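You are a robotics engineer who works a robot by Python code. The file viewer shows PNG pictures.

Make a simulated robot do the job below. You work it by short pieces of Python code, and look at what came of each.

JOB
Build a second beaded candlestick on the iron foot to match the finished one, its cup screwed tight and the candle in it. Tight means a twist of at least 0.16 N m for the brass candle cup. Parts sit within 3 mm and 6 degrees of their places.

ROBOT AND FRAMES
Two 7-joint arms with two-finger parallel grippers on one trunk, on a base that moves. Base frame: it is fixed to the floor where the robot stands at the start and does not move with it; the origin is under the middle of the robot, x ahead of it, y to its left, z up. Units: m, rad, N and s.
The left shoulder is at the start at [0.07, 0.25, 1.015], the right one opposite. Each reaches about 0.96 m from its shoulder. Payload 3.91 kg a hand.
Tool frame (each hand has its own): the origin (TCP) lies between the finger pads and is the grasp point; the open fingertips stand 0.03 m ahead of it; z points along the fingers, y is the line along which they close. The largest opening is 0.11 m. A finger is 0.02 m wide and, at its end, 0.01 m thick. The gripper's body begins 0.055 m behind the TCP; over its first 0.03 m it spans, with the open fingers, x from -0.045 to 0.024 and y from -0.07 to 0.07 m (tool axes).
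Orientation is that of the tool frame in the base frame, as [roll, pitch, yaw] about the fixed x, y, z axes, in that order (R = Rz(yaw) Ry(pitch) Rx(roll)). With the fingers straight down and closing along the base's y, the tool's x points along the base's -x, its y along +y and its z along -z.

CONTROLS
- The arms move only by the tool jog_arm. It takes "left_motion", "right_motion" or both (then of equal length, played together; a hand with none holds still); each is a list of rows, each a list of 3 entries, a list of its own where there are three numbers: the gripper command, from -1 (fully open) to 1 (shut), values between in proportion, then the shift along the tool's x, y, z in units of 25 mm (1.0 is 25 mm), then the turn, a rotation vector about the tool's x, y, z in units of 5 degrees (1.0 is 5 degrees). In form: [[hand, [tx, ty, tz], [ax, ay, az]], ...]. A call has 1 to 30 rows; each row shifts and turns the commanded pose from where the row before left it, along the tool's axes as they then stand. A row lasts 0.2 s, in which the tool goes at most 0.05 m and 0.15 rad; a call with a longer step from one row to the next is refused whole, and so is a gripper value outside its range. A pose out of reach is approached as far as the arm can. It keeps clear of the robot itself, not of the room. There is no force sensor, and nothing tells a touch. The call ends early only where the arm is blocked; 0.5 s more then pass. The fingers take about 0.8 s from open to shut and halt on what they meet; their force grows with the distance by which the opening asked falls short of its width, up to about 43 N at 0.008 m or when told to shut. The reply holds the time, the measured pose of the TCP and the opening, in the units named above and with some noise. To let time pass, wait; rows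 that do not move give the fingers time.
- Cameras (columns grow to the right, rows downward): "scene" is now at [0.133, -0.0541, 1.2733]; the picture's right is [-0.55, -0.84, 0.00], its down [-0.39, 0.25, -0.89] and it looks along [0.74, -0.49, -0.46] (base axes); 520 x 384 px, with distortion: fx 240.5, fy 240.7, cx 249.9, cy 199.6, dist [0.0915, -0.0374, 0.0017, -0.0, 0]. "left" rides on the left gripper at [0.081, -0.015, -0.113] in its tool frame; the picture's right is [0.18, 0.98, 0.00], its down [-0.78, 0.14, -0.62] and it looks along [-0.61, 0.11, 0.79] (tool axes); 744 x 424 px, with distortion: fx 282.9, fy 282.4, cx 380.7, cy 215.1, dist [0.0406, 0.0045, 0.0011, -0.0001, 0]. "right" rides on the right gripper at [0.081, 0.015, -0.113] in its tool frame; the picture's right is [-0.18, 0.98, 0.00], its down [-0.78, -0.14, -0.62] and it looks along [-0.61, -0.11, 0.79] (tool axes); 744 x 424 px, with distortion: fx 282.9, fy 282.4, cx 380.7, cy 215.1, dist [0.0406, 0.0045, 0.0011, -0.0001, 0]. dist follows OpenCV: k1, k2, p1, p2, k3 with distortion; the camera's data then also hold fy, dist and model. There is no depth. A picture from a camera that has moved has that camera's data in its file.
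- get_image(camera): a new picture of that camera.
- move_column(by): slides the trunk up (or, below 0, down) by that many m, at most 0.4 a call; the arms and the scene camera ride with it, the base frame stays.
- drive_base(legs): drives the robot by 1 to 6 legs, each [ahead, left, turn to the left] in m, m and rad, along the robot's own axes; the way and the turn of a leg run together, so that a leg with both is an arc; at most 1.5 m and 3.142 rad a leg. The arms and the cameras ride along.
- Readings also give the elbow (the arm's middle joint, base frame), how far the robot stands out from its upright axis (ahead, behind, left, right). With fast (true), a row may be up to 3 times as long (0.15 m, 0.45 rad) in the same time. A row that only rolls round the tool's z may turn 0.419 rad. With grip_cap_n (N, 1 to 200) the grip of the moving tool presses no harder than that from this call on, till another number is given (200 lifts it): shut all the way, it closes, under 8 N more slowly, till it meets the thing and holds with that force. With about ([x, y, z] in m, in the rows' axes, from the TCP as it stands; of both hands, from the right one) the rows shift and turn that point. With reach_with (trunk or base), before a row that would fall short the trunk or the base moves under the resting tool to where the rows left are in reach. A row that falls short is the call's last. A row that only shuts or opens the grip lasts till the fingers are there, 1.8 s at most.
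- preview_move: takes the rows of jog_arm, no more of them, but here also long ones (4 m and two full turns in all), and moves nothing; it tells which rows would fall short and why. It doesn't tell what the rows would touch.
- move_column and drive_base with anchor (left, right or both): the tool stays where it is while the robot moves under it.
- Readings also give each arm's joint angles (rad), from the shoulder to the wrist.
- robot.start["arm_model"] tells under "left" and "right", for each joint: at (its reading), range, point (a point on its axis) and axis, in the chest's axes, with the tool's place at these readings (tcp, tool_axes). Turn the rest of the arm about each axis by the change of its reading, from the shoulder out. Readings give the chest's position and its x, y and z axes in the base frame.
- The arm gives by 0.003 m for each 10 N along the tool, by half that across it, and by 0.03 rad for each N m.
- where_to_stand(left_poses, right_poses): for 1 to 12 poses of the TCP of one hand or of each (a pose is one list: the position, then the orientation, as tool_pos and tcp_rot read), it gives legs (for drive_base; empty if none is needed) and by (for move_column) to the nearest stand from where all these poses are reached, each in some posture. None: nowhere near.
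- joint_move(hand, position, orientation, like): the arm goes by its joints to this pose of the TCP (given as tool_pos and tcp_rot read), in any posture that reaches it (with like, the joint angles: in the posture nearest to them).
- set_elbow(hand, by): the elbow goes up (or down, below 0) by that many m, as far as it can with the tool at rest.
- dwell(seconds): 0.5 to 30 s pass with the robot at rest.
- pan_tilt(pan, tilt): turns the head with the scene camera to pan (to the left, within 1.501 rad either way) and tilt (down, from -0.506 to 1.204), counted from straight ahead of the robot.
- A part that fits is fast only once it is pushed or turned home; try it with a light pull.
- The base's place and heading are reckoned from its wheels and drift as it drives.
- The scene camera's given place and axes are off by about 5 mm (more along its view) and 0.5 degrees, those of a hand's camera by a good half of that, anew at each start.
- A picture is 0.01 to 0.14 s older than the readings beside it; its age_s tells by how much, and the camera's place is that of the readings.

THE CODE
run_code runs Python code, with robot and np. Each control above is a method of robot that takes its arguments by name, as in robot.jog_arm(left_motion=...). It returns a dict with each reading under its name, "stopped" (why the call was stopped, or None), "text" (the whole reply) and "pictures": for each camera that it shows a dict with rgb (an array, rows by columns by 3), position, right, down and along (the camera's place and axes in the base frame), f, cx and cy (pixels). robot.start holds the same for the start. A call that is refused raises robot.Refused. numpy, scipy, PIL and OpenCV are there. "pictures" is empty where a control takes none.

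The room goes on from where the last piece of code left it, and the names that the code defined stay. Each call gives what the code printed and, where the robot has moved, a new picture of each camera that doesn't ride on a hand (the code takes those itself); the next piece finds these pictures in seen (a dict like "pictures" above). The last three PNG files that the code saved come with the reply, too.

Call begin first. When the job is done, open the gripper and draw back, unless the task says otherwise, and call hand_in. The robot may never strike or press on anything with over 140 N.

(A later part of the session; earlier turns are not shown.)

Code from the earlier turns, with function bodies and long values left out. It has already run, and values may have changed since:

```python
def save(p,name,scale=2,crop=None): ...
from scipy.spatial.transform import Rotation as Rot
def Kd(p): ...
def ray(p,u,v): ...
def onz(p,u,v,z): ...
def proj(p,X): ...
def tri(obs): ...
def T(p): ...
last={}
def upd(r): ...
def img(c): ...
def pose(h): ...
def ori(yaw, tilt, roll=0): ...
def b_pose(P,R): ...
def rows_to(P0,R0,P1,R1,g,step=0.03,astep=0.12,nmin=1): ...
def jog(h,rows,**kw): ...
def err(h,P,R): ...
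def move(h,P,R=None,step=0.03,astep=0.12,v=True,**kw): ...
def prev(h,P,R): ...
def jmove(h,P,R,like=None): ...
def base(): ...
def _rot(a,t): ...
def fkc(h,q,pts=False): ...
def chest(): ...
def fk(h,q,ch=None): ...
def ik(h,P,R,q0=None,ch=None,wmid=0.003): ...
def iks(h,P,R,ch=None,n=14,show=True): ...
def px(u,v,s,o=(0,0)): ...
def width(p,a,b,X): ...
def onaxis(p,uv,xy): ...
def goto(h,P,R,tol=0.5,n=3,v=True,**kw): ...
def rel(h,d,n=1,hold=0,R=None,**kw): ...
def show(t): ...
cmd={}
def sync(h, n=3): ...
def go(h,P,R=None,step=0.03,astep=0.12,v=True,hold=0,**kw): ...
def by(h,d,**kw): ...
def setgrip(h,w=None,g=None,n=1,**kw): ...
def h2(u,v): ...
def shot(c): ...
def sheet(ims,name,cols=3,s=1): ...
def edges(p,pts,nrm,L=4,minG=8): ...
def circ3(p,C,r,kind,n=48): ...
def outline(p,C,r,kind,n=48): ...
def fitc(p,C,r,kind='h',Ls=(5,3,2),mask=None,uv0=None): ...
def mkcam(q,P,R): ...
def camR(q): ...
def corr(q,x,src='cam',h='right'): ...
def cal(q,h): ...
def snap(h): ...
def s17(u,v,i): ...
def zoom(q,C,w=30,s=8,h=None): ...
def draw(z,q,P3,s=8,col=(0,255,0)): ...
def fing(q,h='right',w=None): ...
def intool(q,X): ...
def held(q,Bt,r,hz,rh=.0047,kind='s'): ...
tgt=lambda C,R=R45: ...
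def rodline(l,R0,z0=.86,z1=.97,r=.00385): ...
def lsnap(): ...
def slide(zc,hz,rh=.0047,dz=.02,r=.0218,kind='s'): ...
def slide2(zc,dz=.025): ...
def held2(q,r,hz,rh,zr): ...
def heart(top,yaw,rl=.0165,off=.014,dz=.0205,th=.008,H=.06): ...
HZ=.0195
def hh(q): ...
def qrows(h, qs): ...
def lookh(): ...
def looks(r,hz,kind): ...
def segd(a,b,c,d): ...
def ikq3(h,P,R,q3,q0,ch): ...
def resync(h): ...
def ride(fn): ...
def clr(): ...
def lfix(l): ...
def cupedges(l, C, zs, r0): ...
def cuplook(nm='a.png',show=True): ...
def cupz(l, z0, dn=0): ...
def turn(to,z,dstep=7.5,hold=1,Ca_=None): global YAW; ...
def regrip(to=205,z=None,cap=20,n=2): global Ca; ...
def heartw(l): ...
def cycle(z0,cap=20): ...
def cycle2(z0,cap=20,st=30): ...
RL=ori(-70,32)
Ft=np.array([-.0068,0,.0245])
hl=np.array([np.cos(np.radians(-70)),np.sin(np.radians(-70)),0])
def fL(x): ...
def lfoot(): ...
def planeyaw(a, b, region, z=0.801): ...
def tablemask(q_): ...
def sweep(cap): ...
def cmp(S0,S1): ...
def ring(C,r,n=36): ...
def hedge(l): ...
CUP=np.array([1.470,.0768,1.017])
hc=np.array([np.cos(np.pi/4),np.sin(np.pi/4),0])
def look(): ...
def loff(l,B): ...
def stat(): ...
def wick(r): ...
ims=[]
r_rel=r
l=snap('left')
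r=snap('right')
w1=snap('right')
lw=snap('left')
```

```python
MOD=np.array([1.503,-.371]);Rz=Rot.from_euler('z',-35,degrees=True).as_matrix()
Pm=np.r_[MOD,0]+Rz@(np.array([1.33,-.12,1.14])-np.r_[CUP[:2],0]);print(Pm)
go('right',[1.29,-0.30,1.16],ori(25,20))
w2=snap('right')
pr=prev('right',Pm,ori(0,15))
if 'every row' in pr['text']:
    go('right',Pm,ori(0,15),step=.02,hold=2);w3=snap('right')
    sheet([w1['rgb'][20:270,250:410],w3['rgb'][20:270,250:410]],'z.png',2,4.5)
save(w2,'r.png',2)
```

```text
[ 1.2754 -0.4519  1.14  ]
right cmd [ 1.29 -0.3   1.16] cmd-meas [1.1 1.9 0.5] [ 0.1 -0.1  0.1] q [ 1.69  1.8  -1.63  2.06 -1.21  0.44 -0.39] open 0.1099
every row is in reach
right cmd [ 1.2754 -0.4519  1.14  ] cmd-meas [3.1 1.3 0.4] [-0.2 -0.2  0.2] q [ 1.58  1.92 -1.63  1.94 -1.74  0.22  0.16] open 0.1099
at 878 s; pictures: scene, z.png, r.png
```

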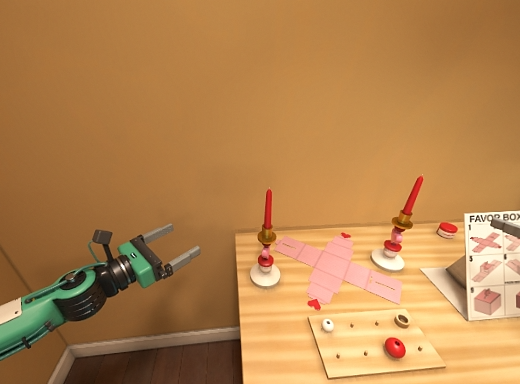

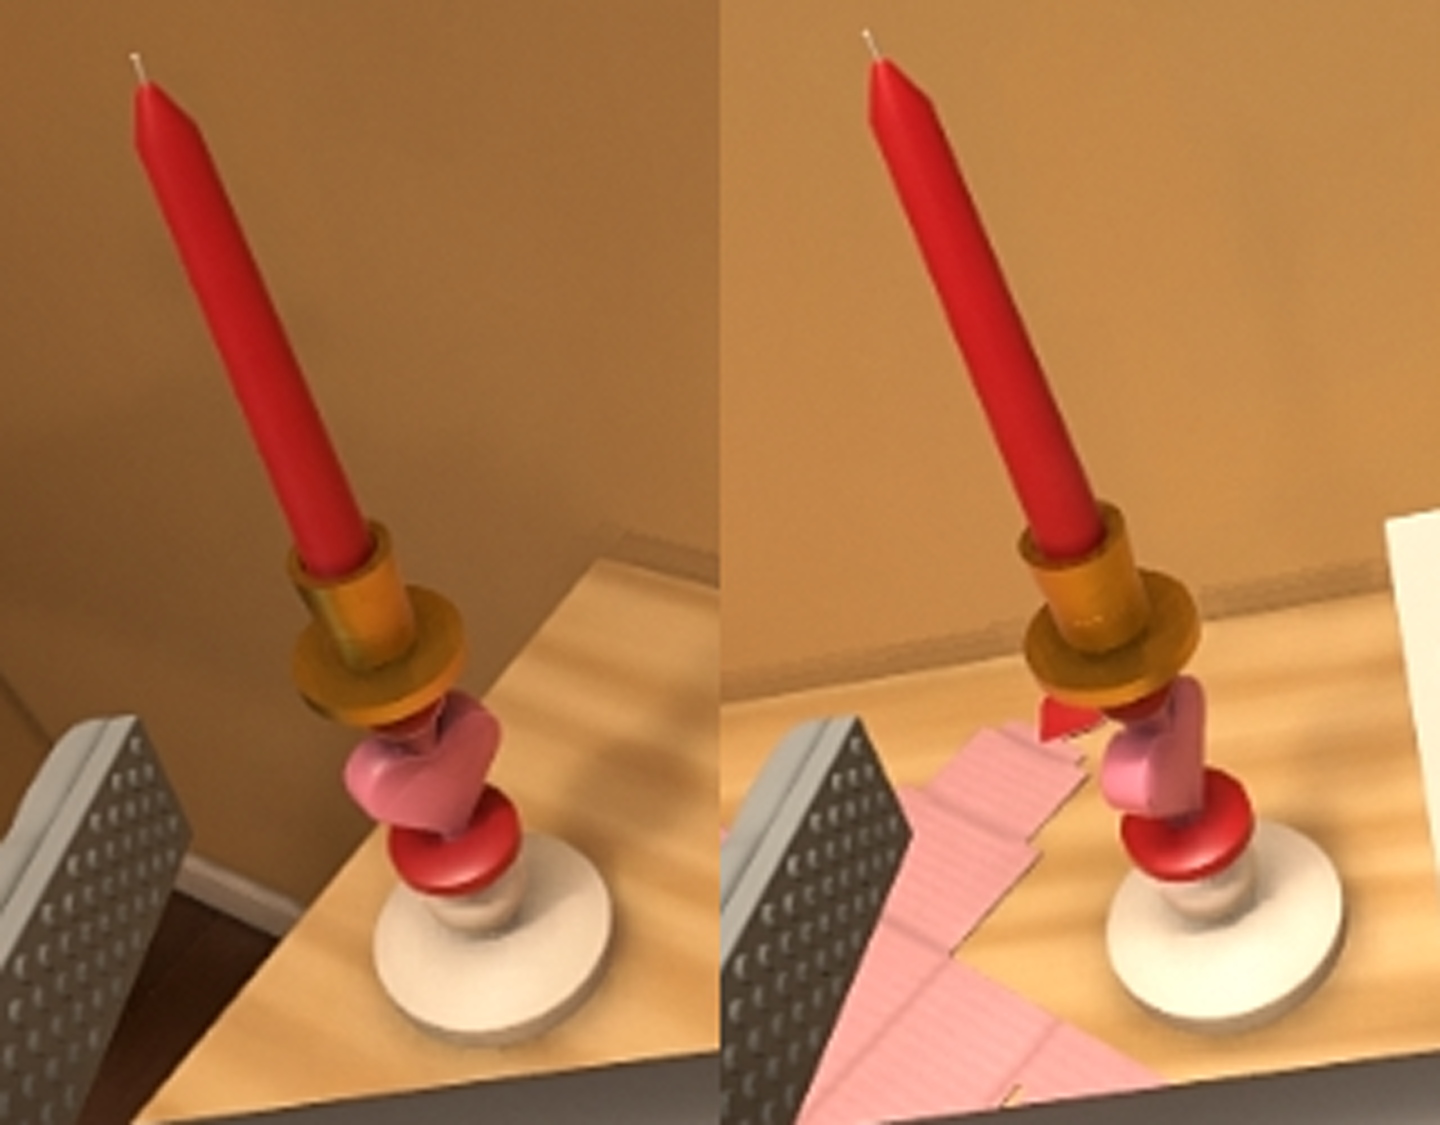

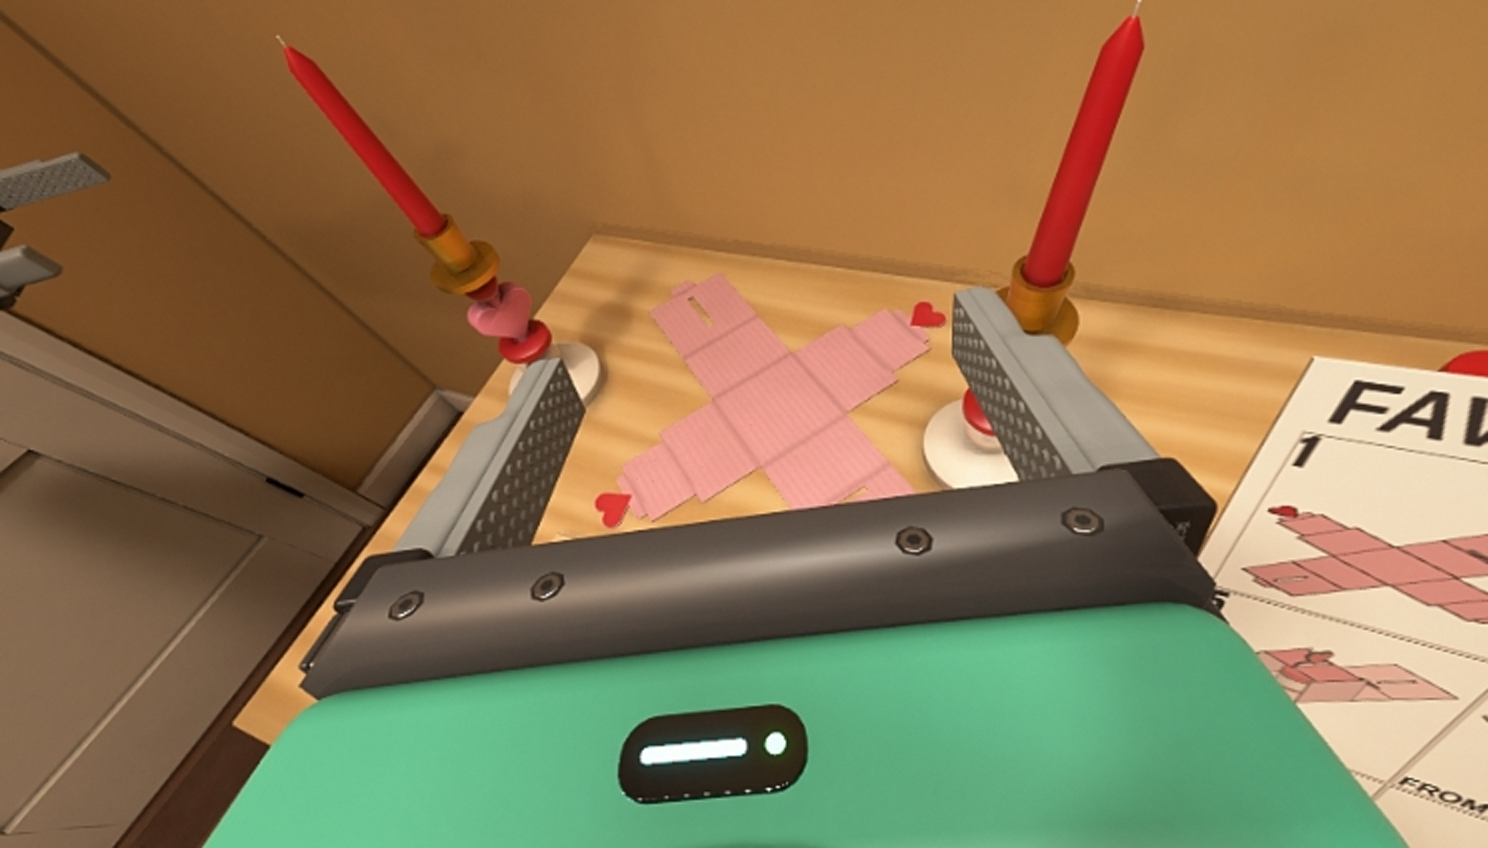

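```python
def tip(q,guess,w=7):
    u,v=np.round(proj(q,guess)[0]).astype(int) if len(guess)==3 else guess
    x0,y0=max(u-w,0),max(v-w,0);im=q['rgb'][y0:v+w+1,x0:u+w+1].astype(float);b=im[...,2]-np.median(im[...,2]);k=np.unravel_index(np.argmax(b),b.shape);return x0+k[1],y0+k[0]
a=tri([(w1,*tip(w1,(280,33))),(w2,*tip(w2,(139,19))),(r_rel,*tip(r_rel,(324,90)))]);print('new wick',a)
b=tri([(w3,*tip(w3,(282,28))),(w2,569,1),(lw,541,24)]);print('model wick',b)
fm=fitc(w3,[1.503,-.371,.816],.0508,Ls=(6,3,2));MF=onz(w3,*fm[0],.816);fn=fitc(w1,[1.4687,.0743,.816],.0508,Ls=(6,3,2));NF=onz(w1,*fn[0],.816);print(MF,fm,NF,fn)
zs=[]
for q,C,ys in((w1,np.r_[NF[:2]+[.0005,.001],.923],(-15,-23,-31)),(w3,np.r_[MF[:2]+[.0005,.001],.923],(-15,-23,-31))):
    for y in ys:
        z=zoom(q,C-[0,0,.01],24,10);draw(z,q,heart(C+[0,0,HZ],y,.016,.013,HZ,.0085),10);zs.append(z[0])
sheet(zs,'z.png',3)
```

```text
new wick (array([1.4703, 0.0758, 1.149 ]), [array([0.3, 0.5]), array([-0.3, -0.4]), array([-0.5, -0.1])])
model wick (array([ 1.5058, -0.3725,  1.1503]), [array([ 0.1, -0. ]), array([ 0.4, -2.4]), array([-0. ,  0.8])])
[ 1.5039 -0.3731  0.816 ] (array([361.3789, 222.5138]), np.float64(0.26913498537316133), np.float64(0.8541666666666666)) [1.4698 0.0758 0.816 ] (array([358.6821, 225.1536]), np.float64(0.280854741502763), np.float64(0.8125))
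at 878 s; pictures: z.png
```

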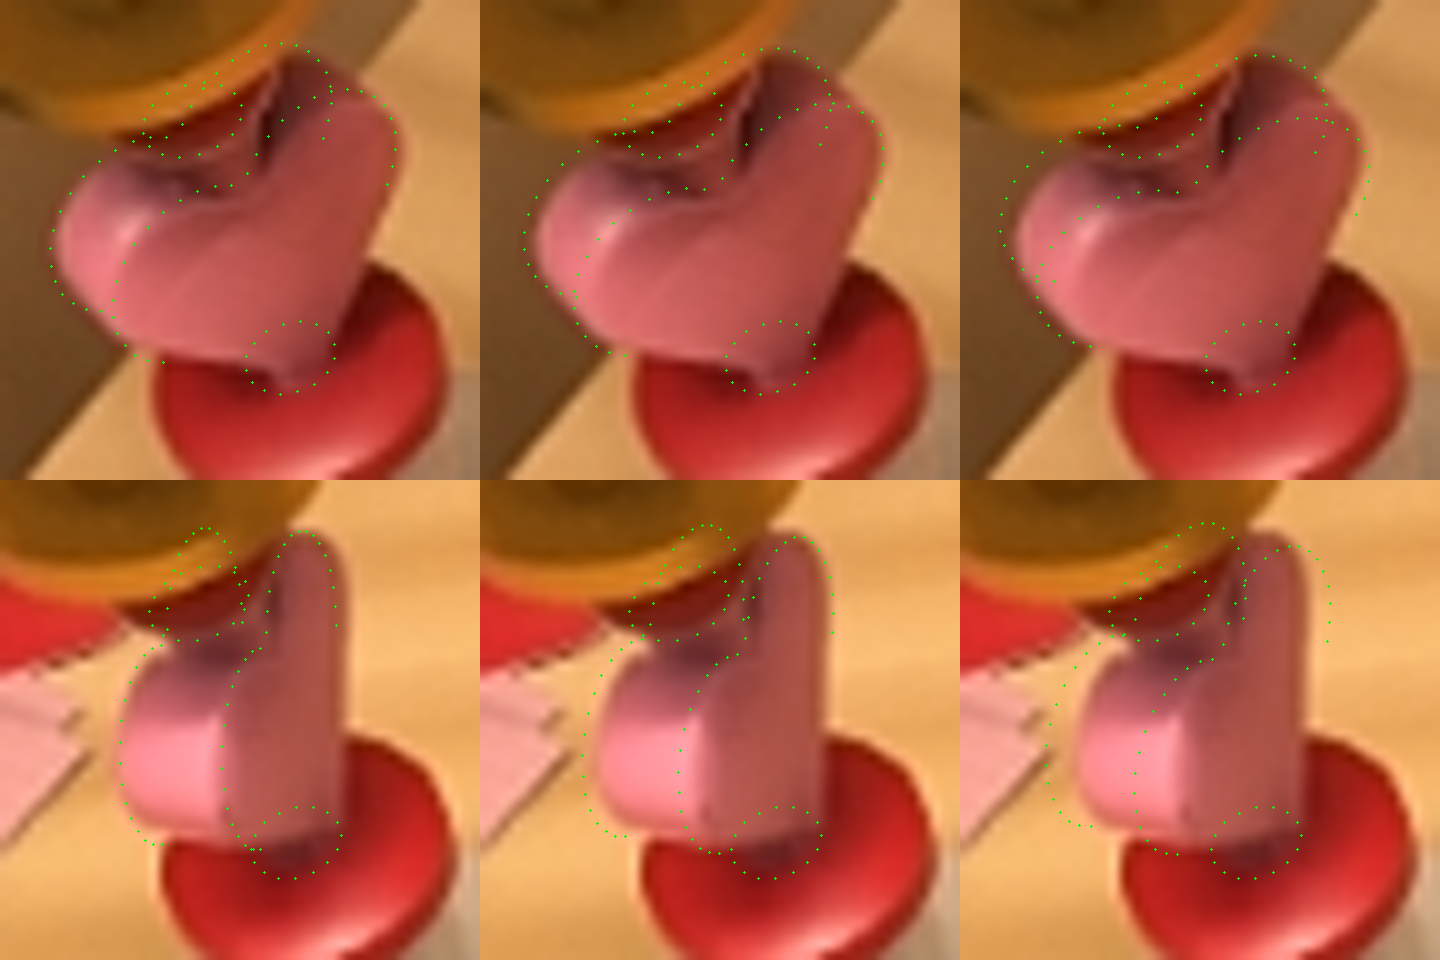

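```python
go('right',[1.27,-0.28,1.16],ori(35,20),step=.02)
wb=snap('right')
FOOT=np.array([1.4695,.0755,.816])
go('left',[1.43,0.27,0.92],ori(-65,10),step=.025)
PG=np.array([1.4626,0.0912,0.8266])
go('left',PG-hl*.075+[0,0,.025],RL,step=.02,hold=1)
l,Fp,d=lfoot()
go('left',PG-hl*.045+[0,0,.008],RL,step=.01,hold=1)
l,Fp,d=lfoot();save(l,'l.png',2);print(Ft)
z=zoom(wb,[1.5,.07,.8],70,7);draw(z,wb,ring([1.506,.081,.801],.051),7);save(z[0],'z.png',1)
```

```text
right cmd [ 1.27 -0.28  1.16] cmd-meas [ 0.3 -0.3 -1.1] [-0.  -0.   0.1] q [ 1.81  1.81 -1.72  2.06 -0.93  0.57 -0.69] open 0.1099
left cmd [1.43 0.27 0.92] cmd-meas [-3.5  1.2 -0.7] [ 0.1 -0.1  0.1] q [ 0.96  0.71 -1.34  1.53 -0.42  0.33 -1.66] open 0.1101
left cmd [1.4369 0.1617 0.8516] cmd-meas [ 0.6 -2.5  1.2] [-0.   0.2  0. ] q [ 1.37  0.41 -1.96  1.38 -0.52  0.18 -1.26] open 0.1101
foot [1.4682 0.0771 0.809 ] (np.float64(0.7164120211618847), np.float64(0.7291666666666666)) to go [ 25.9 -71.  -23.2] lateral -0.0 tool z 0.8509947968202431
left cmd [1.4472 0.1335 0.8346] cmd-meas [-1.  -1.4 -0.6] [-0.1  0.3 -0. ] q [ 1.33  0.33 -1.93  1.27 -0.52  0.2  -1.26] open 0.1101
foot [1.4689 0.0769 0.809 ] (np.float64(1.2734424787205583), np.float64(0.7083333333333333)) to go [ 15.  -41.7  -8.2] lateral 0.2 tool z 0.8359804381912501
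[-0.0068  0.      0.0245]
at 886 s; pictures: scene, l.png, z.png
```

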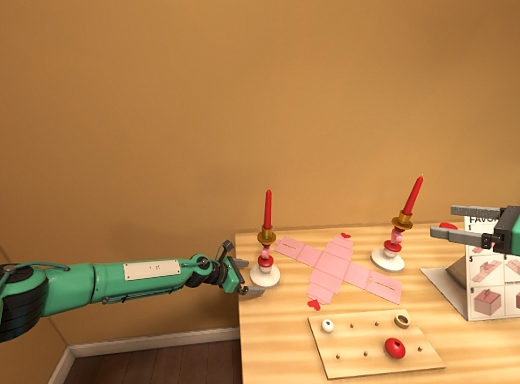

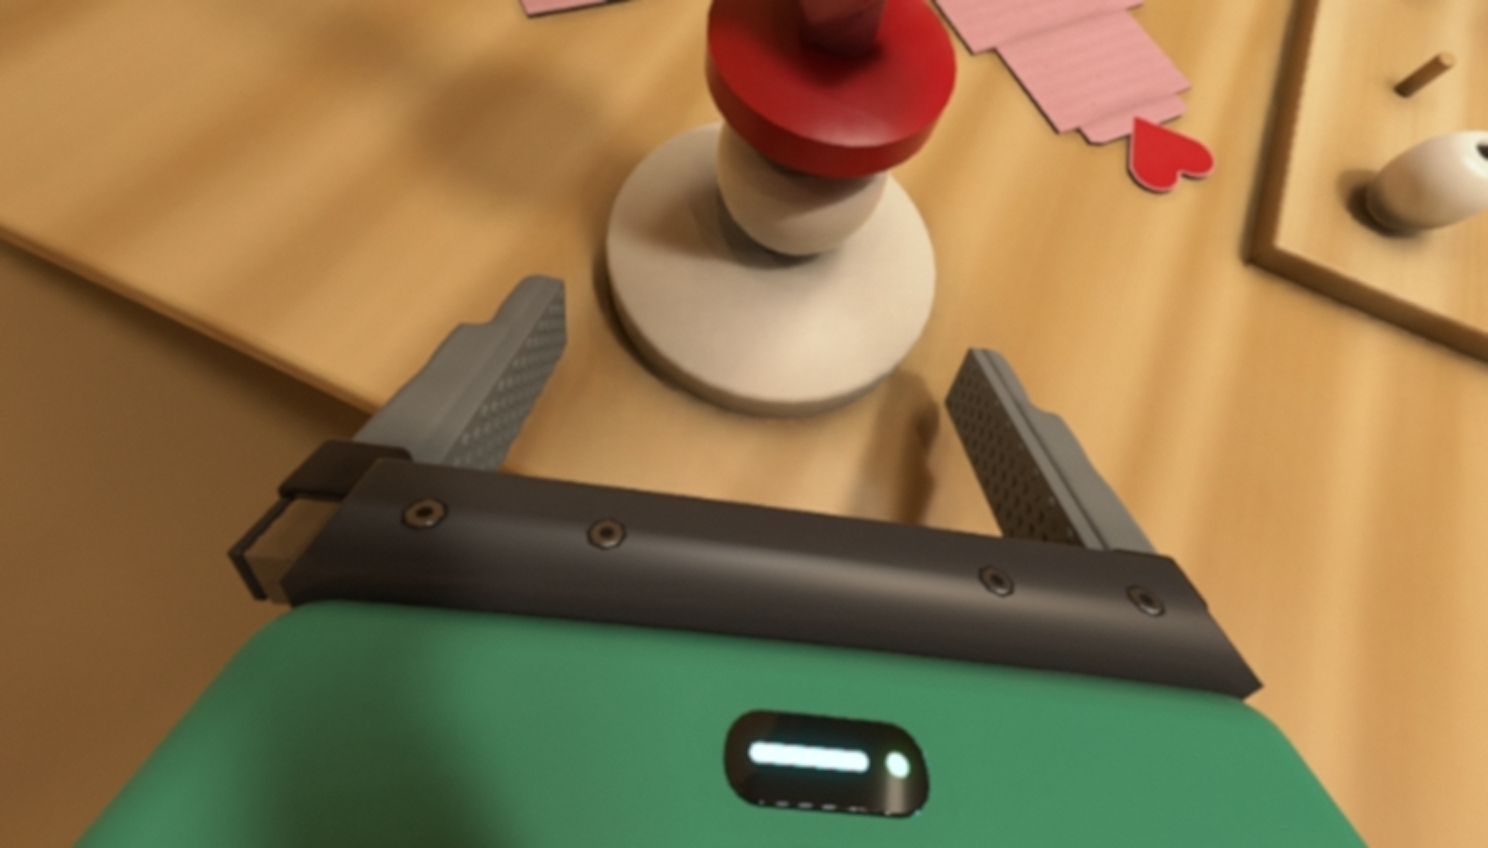

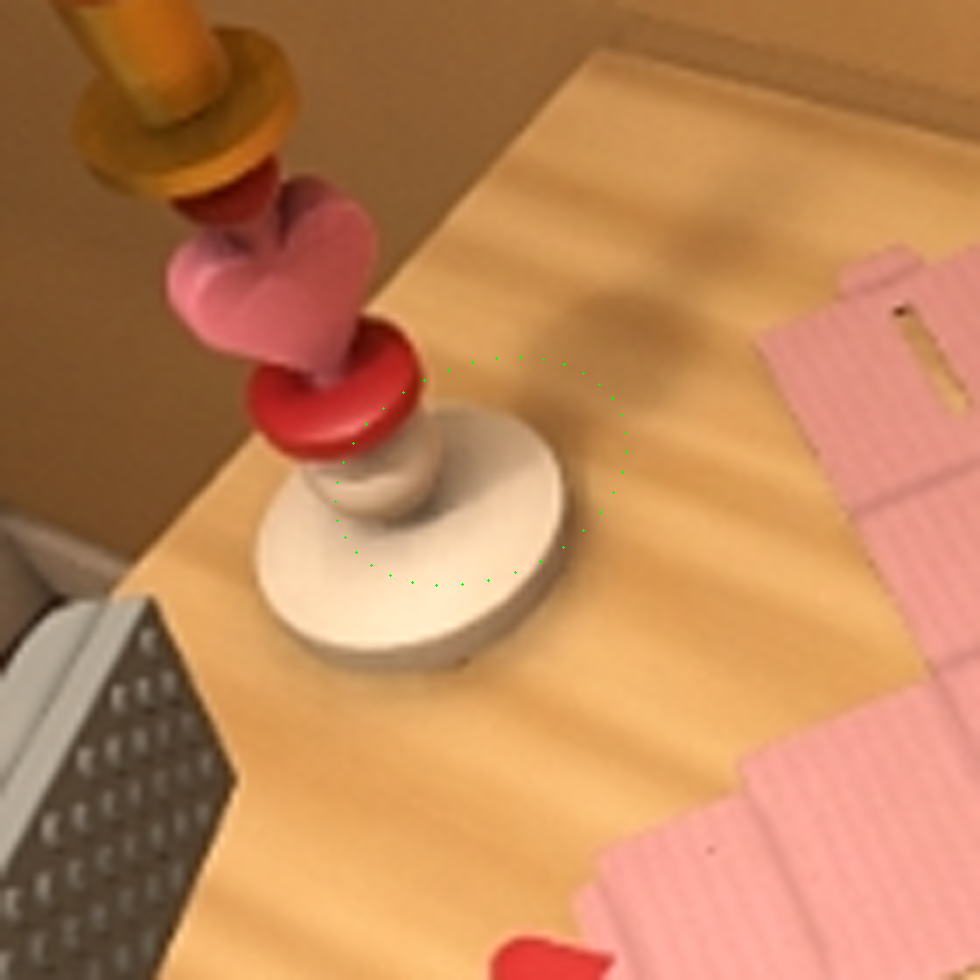

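```python
go('left',PG-hl*.015+[0,0,.002],RL,step=.008,hold=1);l,Fp,d=lfoot()
assert abs(d@RL[:,1])<.0028
go('left',PG,RL,step=.006,hold=1)
setgrip('left',g=1,n=3,grip_cap_n=30)
assert .098<last['left_opening']<.105
ims=[snap('right')]
by('left',[.010,.0013,0],step=.0025,hold=1);ims.append(snap('right'))
sheet([zoom(q,[1.48,.076,.97],90,3.5,130)[0] for q in ims],'z.png',2)
```

```text
left cmd [1.4575 0.1053 0.8286] cmd-meas [ 0.5 -0.4 -1.9] [-0.   0.2 -0.1] q [ 1.31  0.25 -1.92  1.18 -0.52  0.21 -1.26] open 0.1101
foot [1.4684 0.0766 0.809 ] (np.float64(1.2002667554145314), np.float64(0.625)) to go [  5.5 -13.5  -2.1] lateral -0.6 tool z 0.8298236049865889
left cmd [1.4626 0.0912 0.8266] cmd-meas [-0.8  0.6 -0.6] [-0.   0.2  0. ] q [ 1.3   0.21 -1.92  1.13 -0.52  0.22 -1.25] open 0.1101
left opening 0.1023
left cmd [1.4726 0.0925 0.8266] cmd-meas [ 1.4 -1.1  0. ] [-0.4  0.   0.3] q [ 1.3   0.2  -1.91  1.1  -0.53  0.26 -1.26] open 0.1023
at 892 s; pictures: scene, z.png
```

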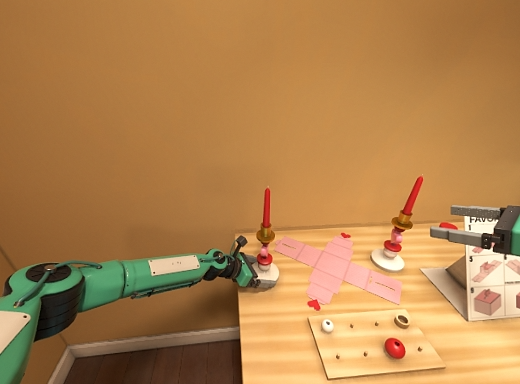

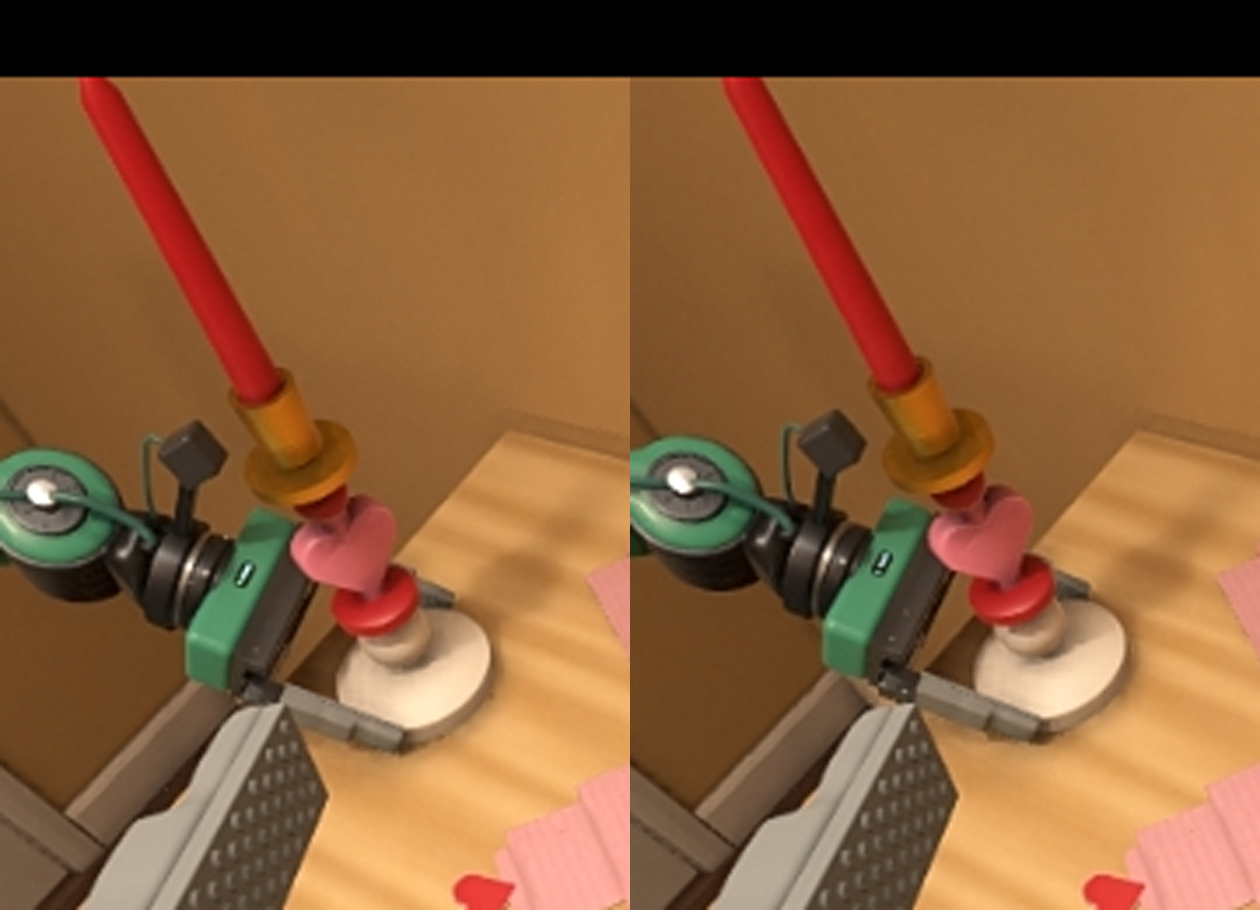

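```python
by('left',[.028,.0037,0],step=.003,hold=2)
by('left',[-.001,0,0],step=.003,hold=1)
ims=[snap('right')]
setgrip('left',g=-1,n=3)
by('left',-hl*.035+[0,0,.008],step=.008)
by('left',-hl*.045+[0,0,.02],step=.012,hold=1);ims.append(snap('right'))
go('left',[1.43,0.28,0.93],ori(-65,10),step=.025)
go('left',[1.33,0.35,1.08],ori(-48,0),step=.025,hold=1)
e1_=snap('right');e2_=snap('left')
sheet([zoom(q,[1.5,.08,.97],90,3.5,130)[0] for q in ims],'z.png',2);save(e2_,'l.png',2)
```

```text
left cmd [1.5006 0.0962 0.8266] cmd-meas [ 0.4  0.4 -0.3] [-0.4 -0.2  0.3] q [ 1.27  0.16 -1.86  0.95 -0.49  0.35 -1.33] open 0.1023
left cmd [1.4996 0.0962 0.8266] cmd-meas [-0.6  0.4 -0.3] [-0.4 -0.2  0.3] q [ 1.27  0.16 -1.86  0.95 -0.49  0.35 -1.33] open 0.1023
left opening 0.1099
left cmd [1.4876 0.1291 0.8346] cmd-meas [-2.2 -1.3 -0.1] [-0.2  0.2 -0. ] q [ 1.29  0.26 -1.86  1.08 -0.5   0.32 -1.33] open 0.1099
left cmd [1.4722 0.1714 0.8546] cmd-meas [-0.3 -1.2 -1.9] [-0.2  0.2 -0. ] q [ 1.34  0.38 -1.89  1.24 -0.52  0.3  -1.3 ] open 0.1099
left cmd [1.43 0.28 0.93] cmd-meas [-2.1 -0.7 -2.2] [-0.1  0.1  0.3] q [ 0.98  0.74 -1.34  1.55 -0.4   0.34 -1.66] open 0.1099
left cmd [1.33 0.35 1.08] cmd-meas [ 1.7 -0.3 -1.9] [-0.1  0.1  0.3] q [ 0.84  1.1  -1.11  2.16 -0.37 -0.14 -1.57] open 0.1099
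at 903 s; pictures: scene, z.png, l.png
```

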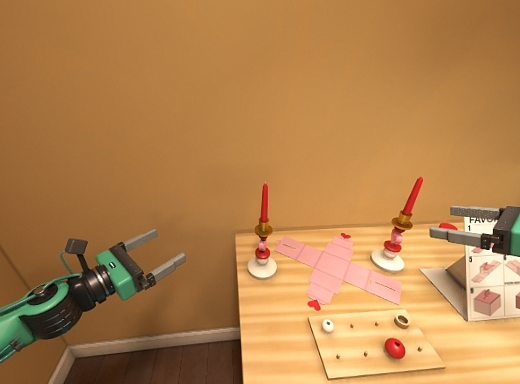

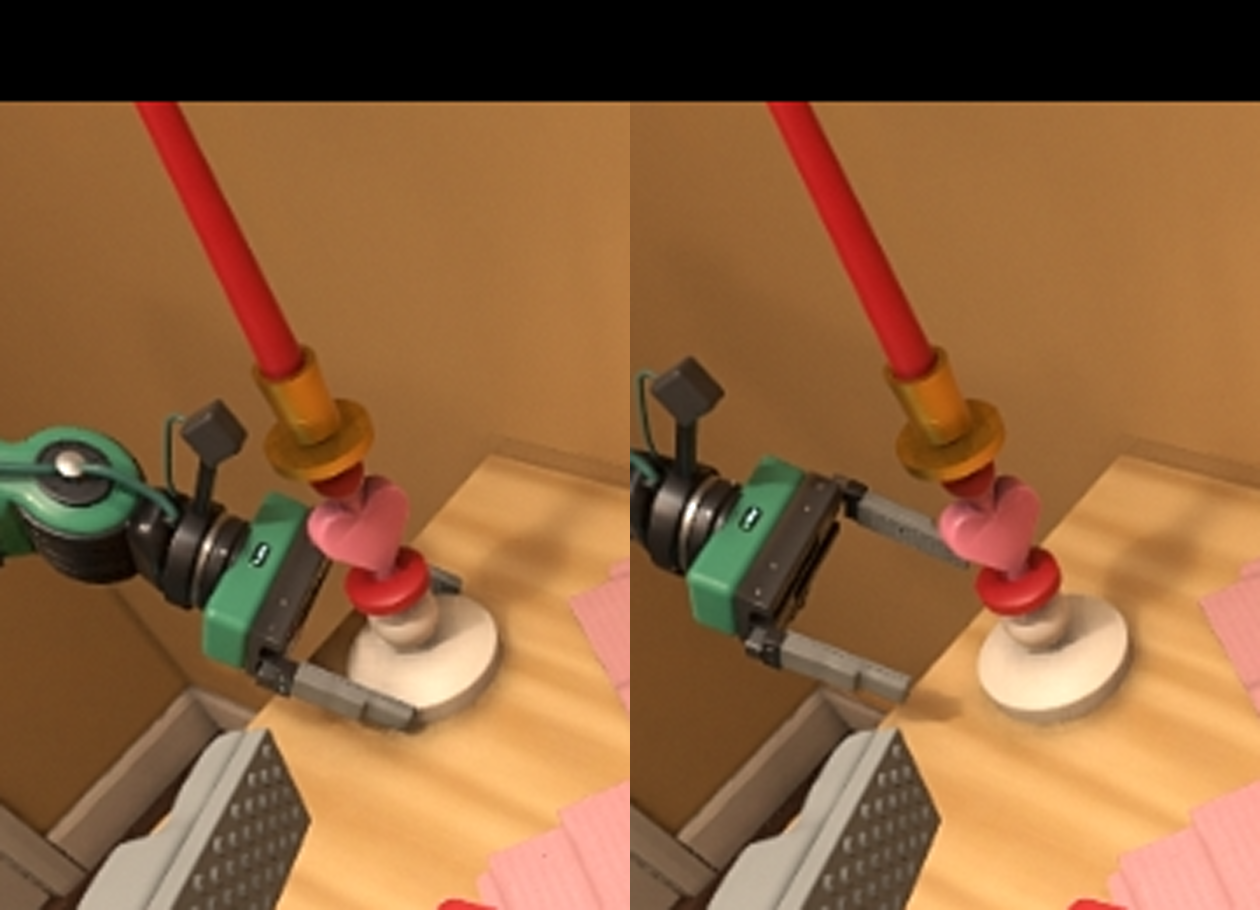

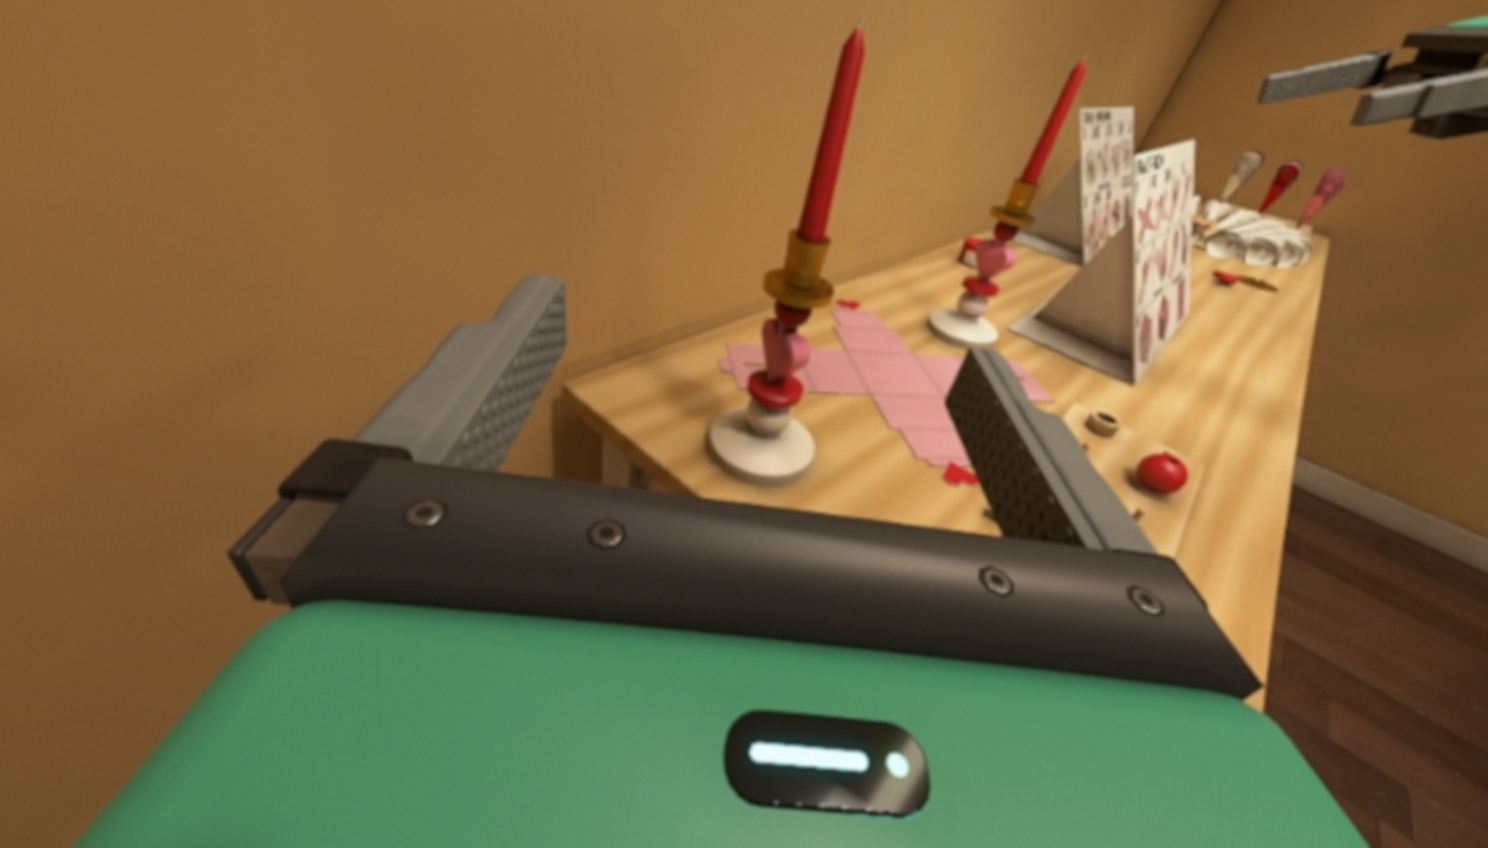

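```python
robot.dwell(seconds=5)
go('right',[1.367,-0.115,1.14],ori(35,15),step=.02,hold=2)
f1=snap('right')
go('right',[1.28,-0.27,1.16],ori(30,12),step=.02,hold=2)
f2=snap('right');f3=snap('left');s=img('scene')
G=np.array([1.507,.081,1.149])
fn=fitc(f1,[1.507,.081,.816],.0508,Ls=(6,3,2));print('foot',onz(f1,*fn[0],.816),fn[1:])
print('wick',tri([(q,*tip(q,G)) for q in (f1,f2,f3)]))
sheet([f1['rgb'][20:270,250:410],w3['rgb'][20:270,250:410]],'z.png',2,4)
save(s,'s.png',4,crop=(220,160,480,384))
```

```text
right cmd [ 1.367 -0.115  1.14 ] cmd-meas [ 1.2 -2.5 -1.5] [-0.1  0.1  0.4] q [ 1.57  1.39 -1.64  2.12 -2.17  0.23  0.58] open 0.1099
right cmd [ 1.28 -0.27  1.16] cmd-meas [-0.5  1.9 -0.7] [-0.3  0.2  0.3] q [ 1.82  1.82 -1.79  2.11 -0.91  0.33 -0.72] open 0.1099
foot [1.5057 0.0825 0.816 ] (np.float64(0.31298684791636355), np.float64(0.8333333333333333))
wick (array([1.5054, 0.08  , 1.1488]), [array([ 1. , -0.3]), array([-0.3,  1.3]), array([ 0. , -1.3])])
at 913 s; pictures: scene, z.png, s.png
```

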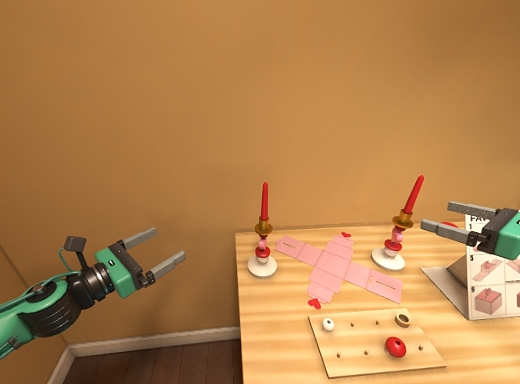

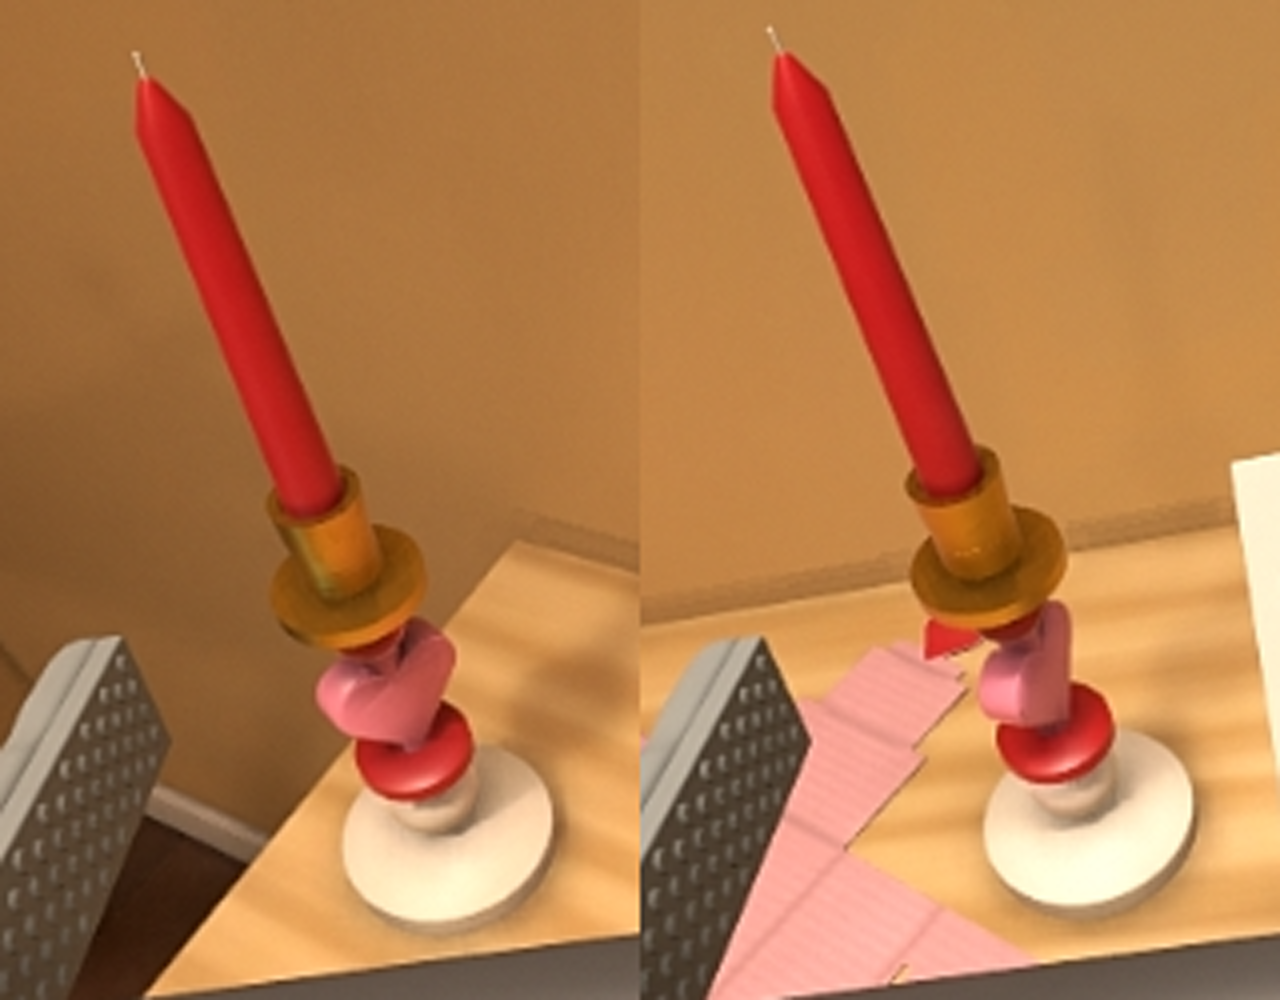

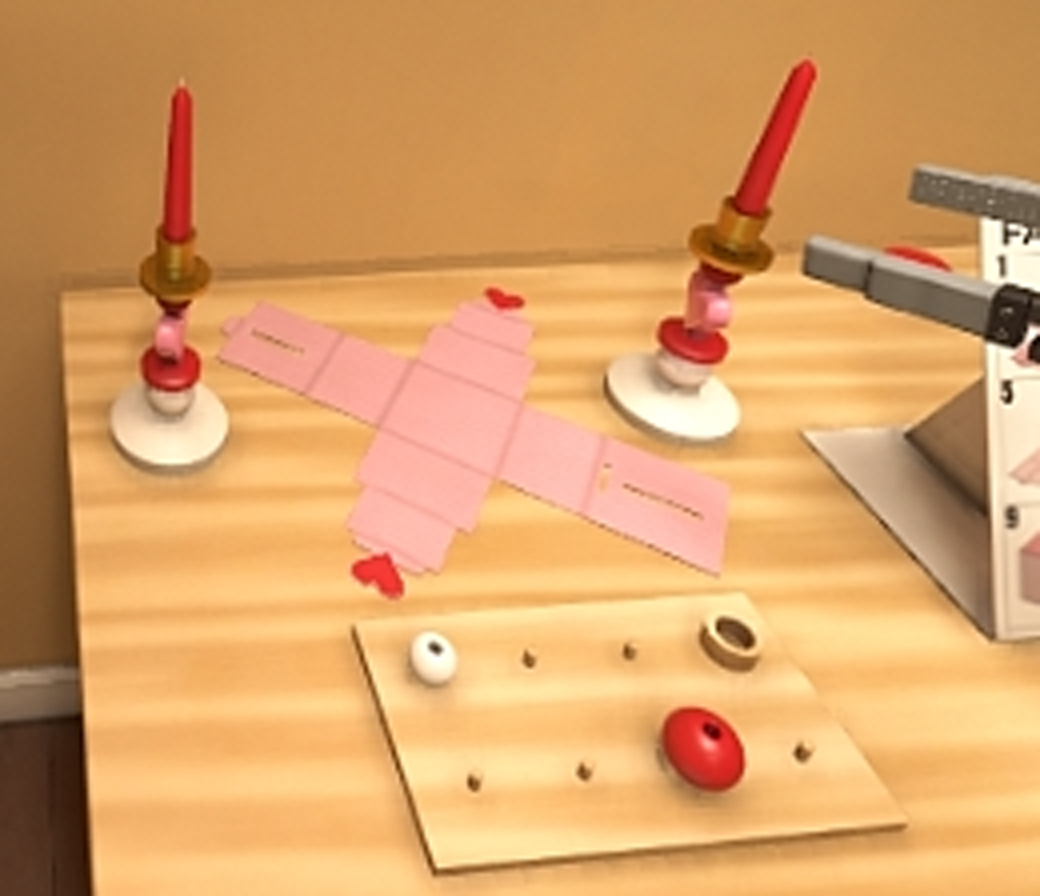

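Request:
hand_in()

```text
Handed in.
```

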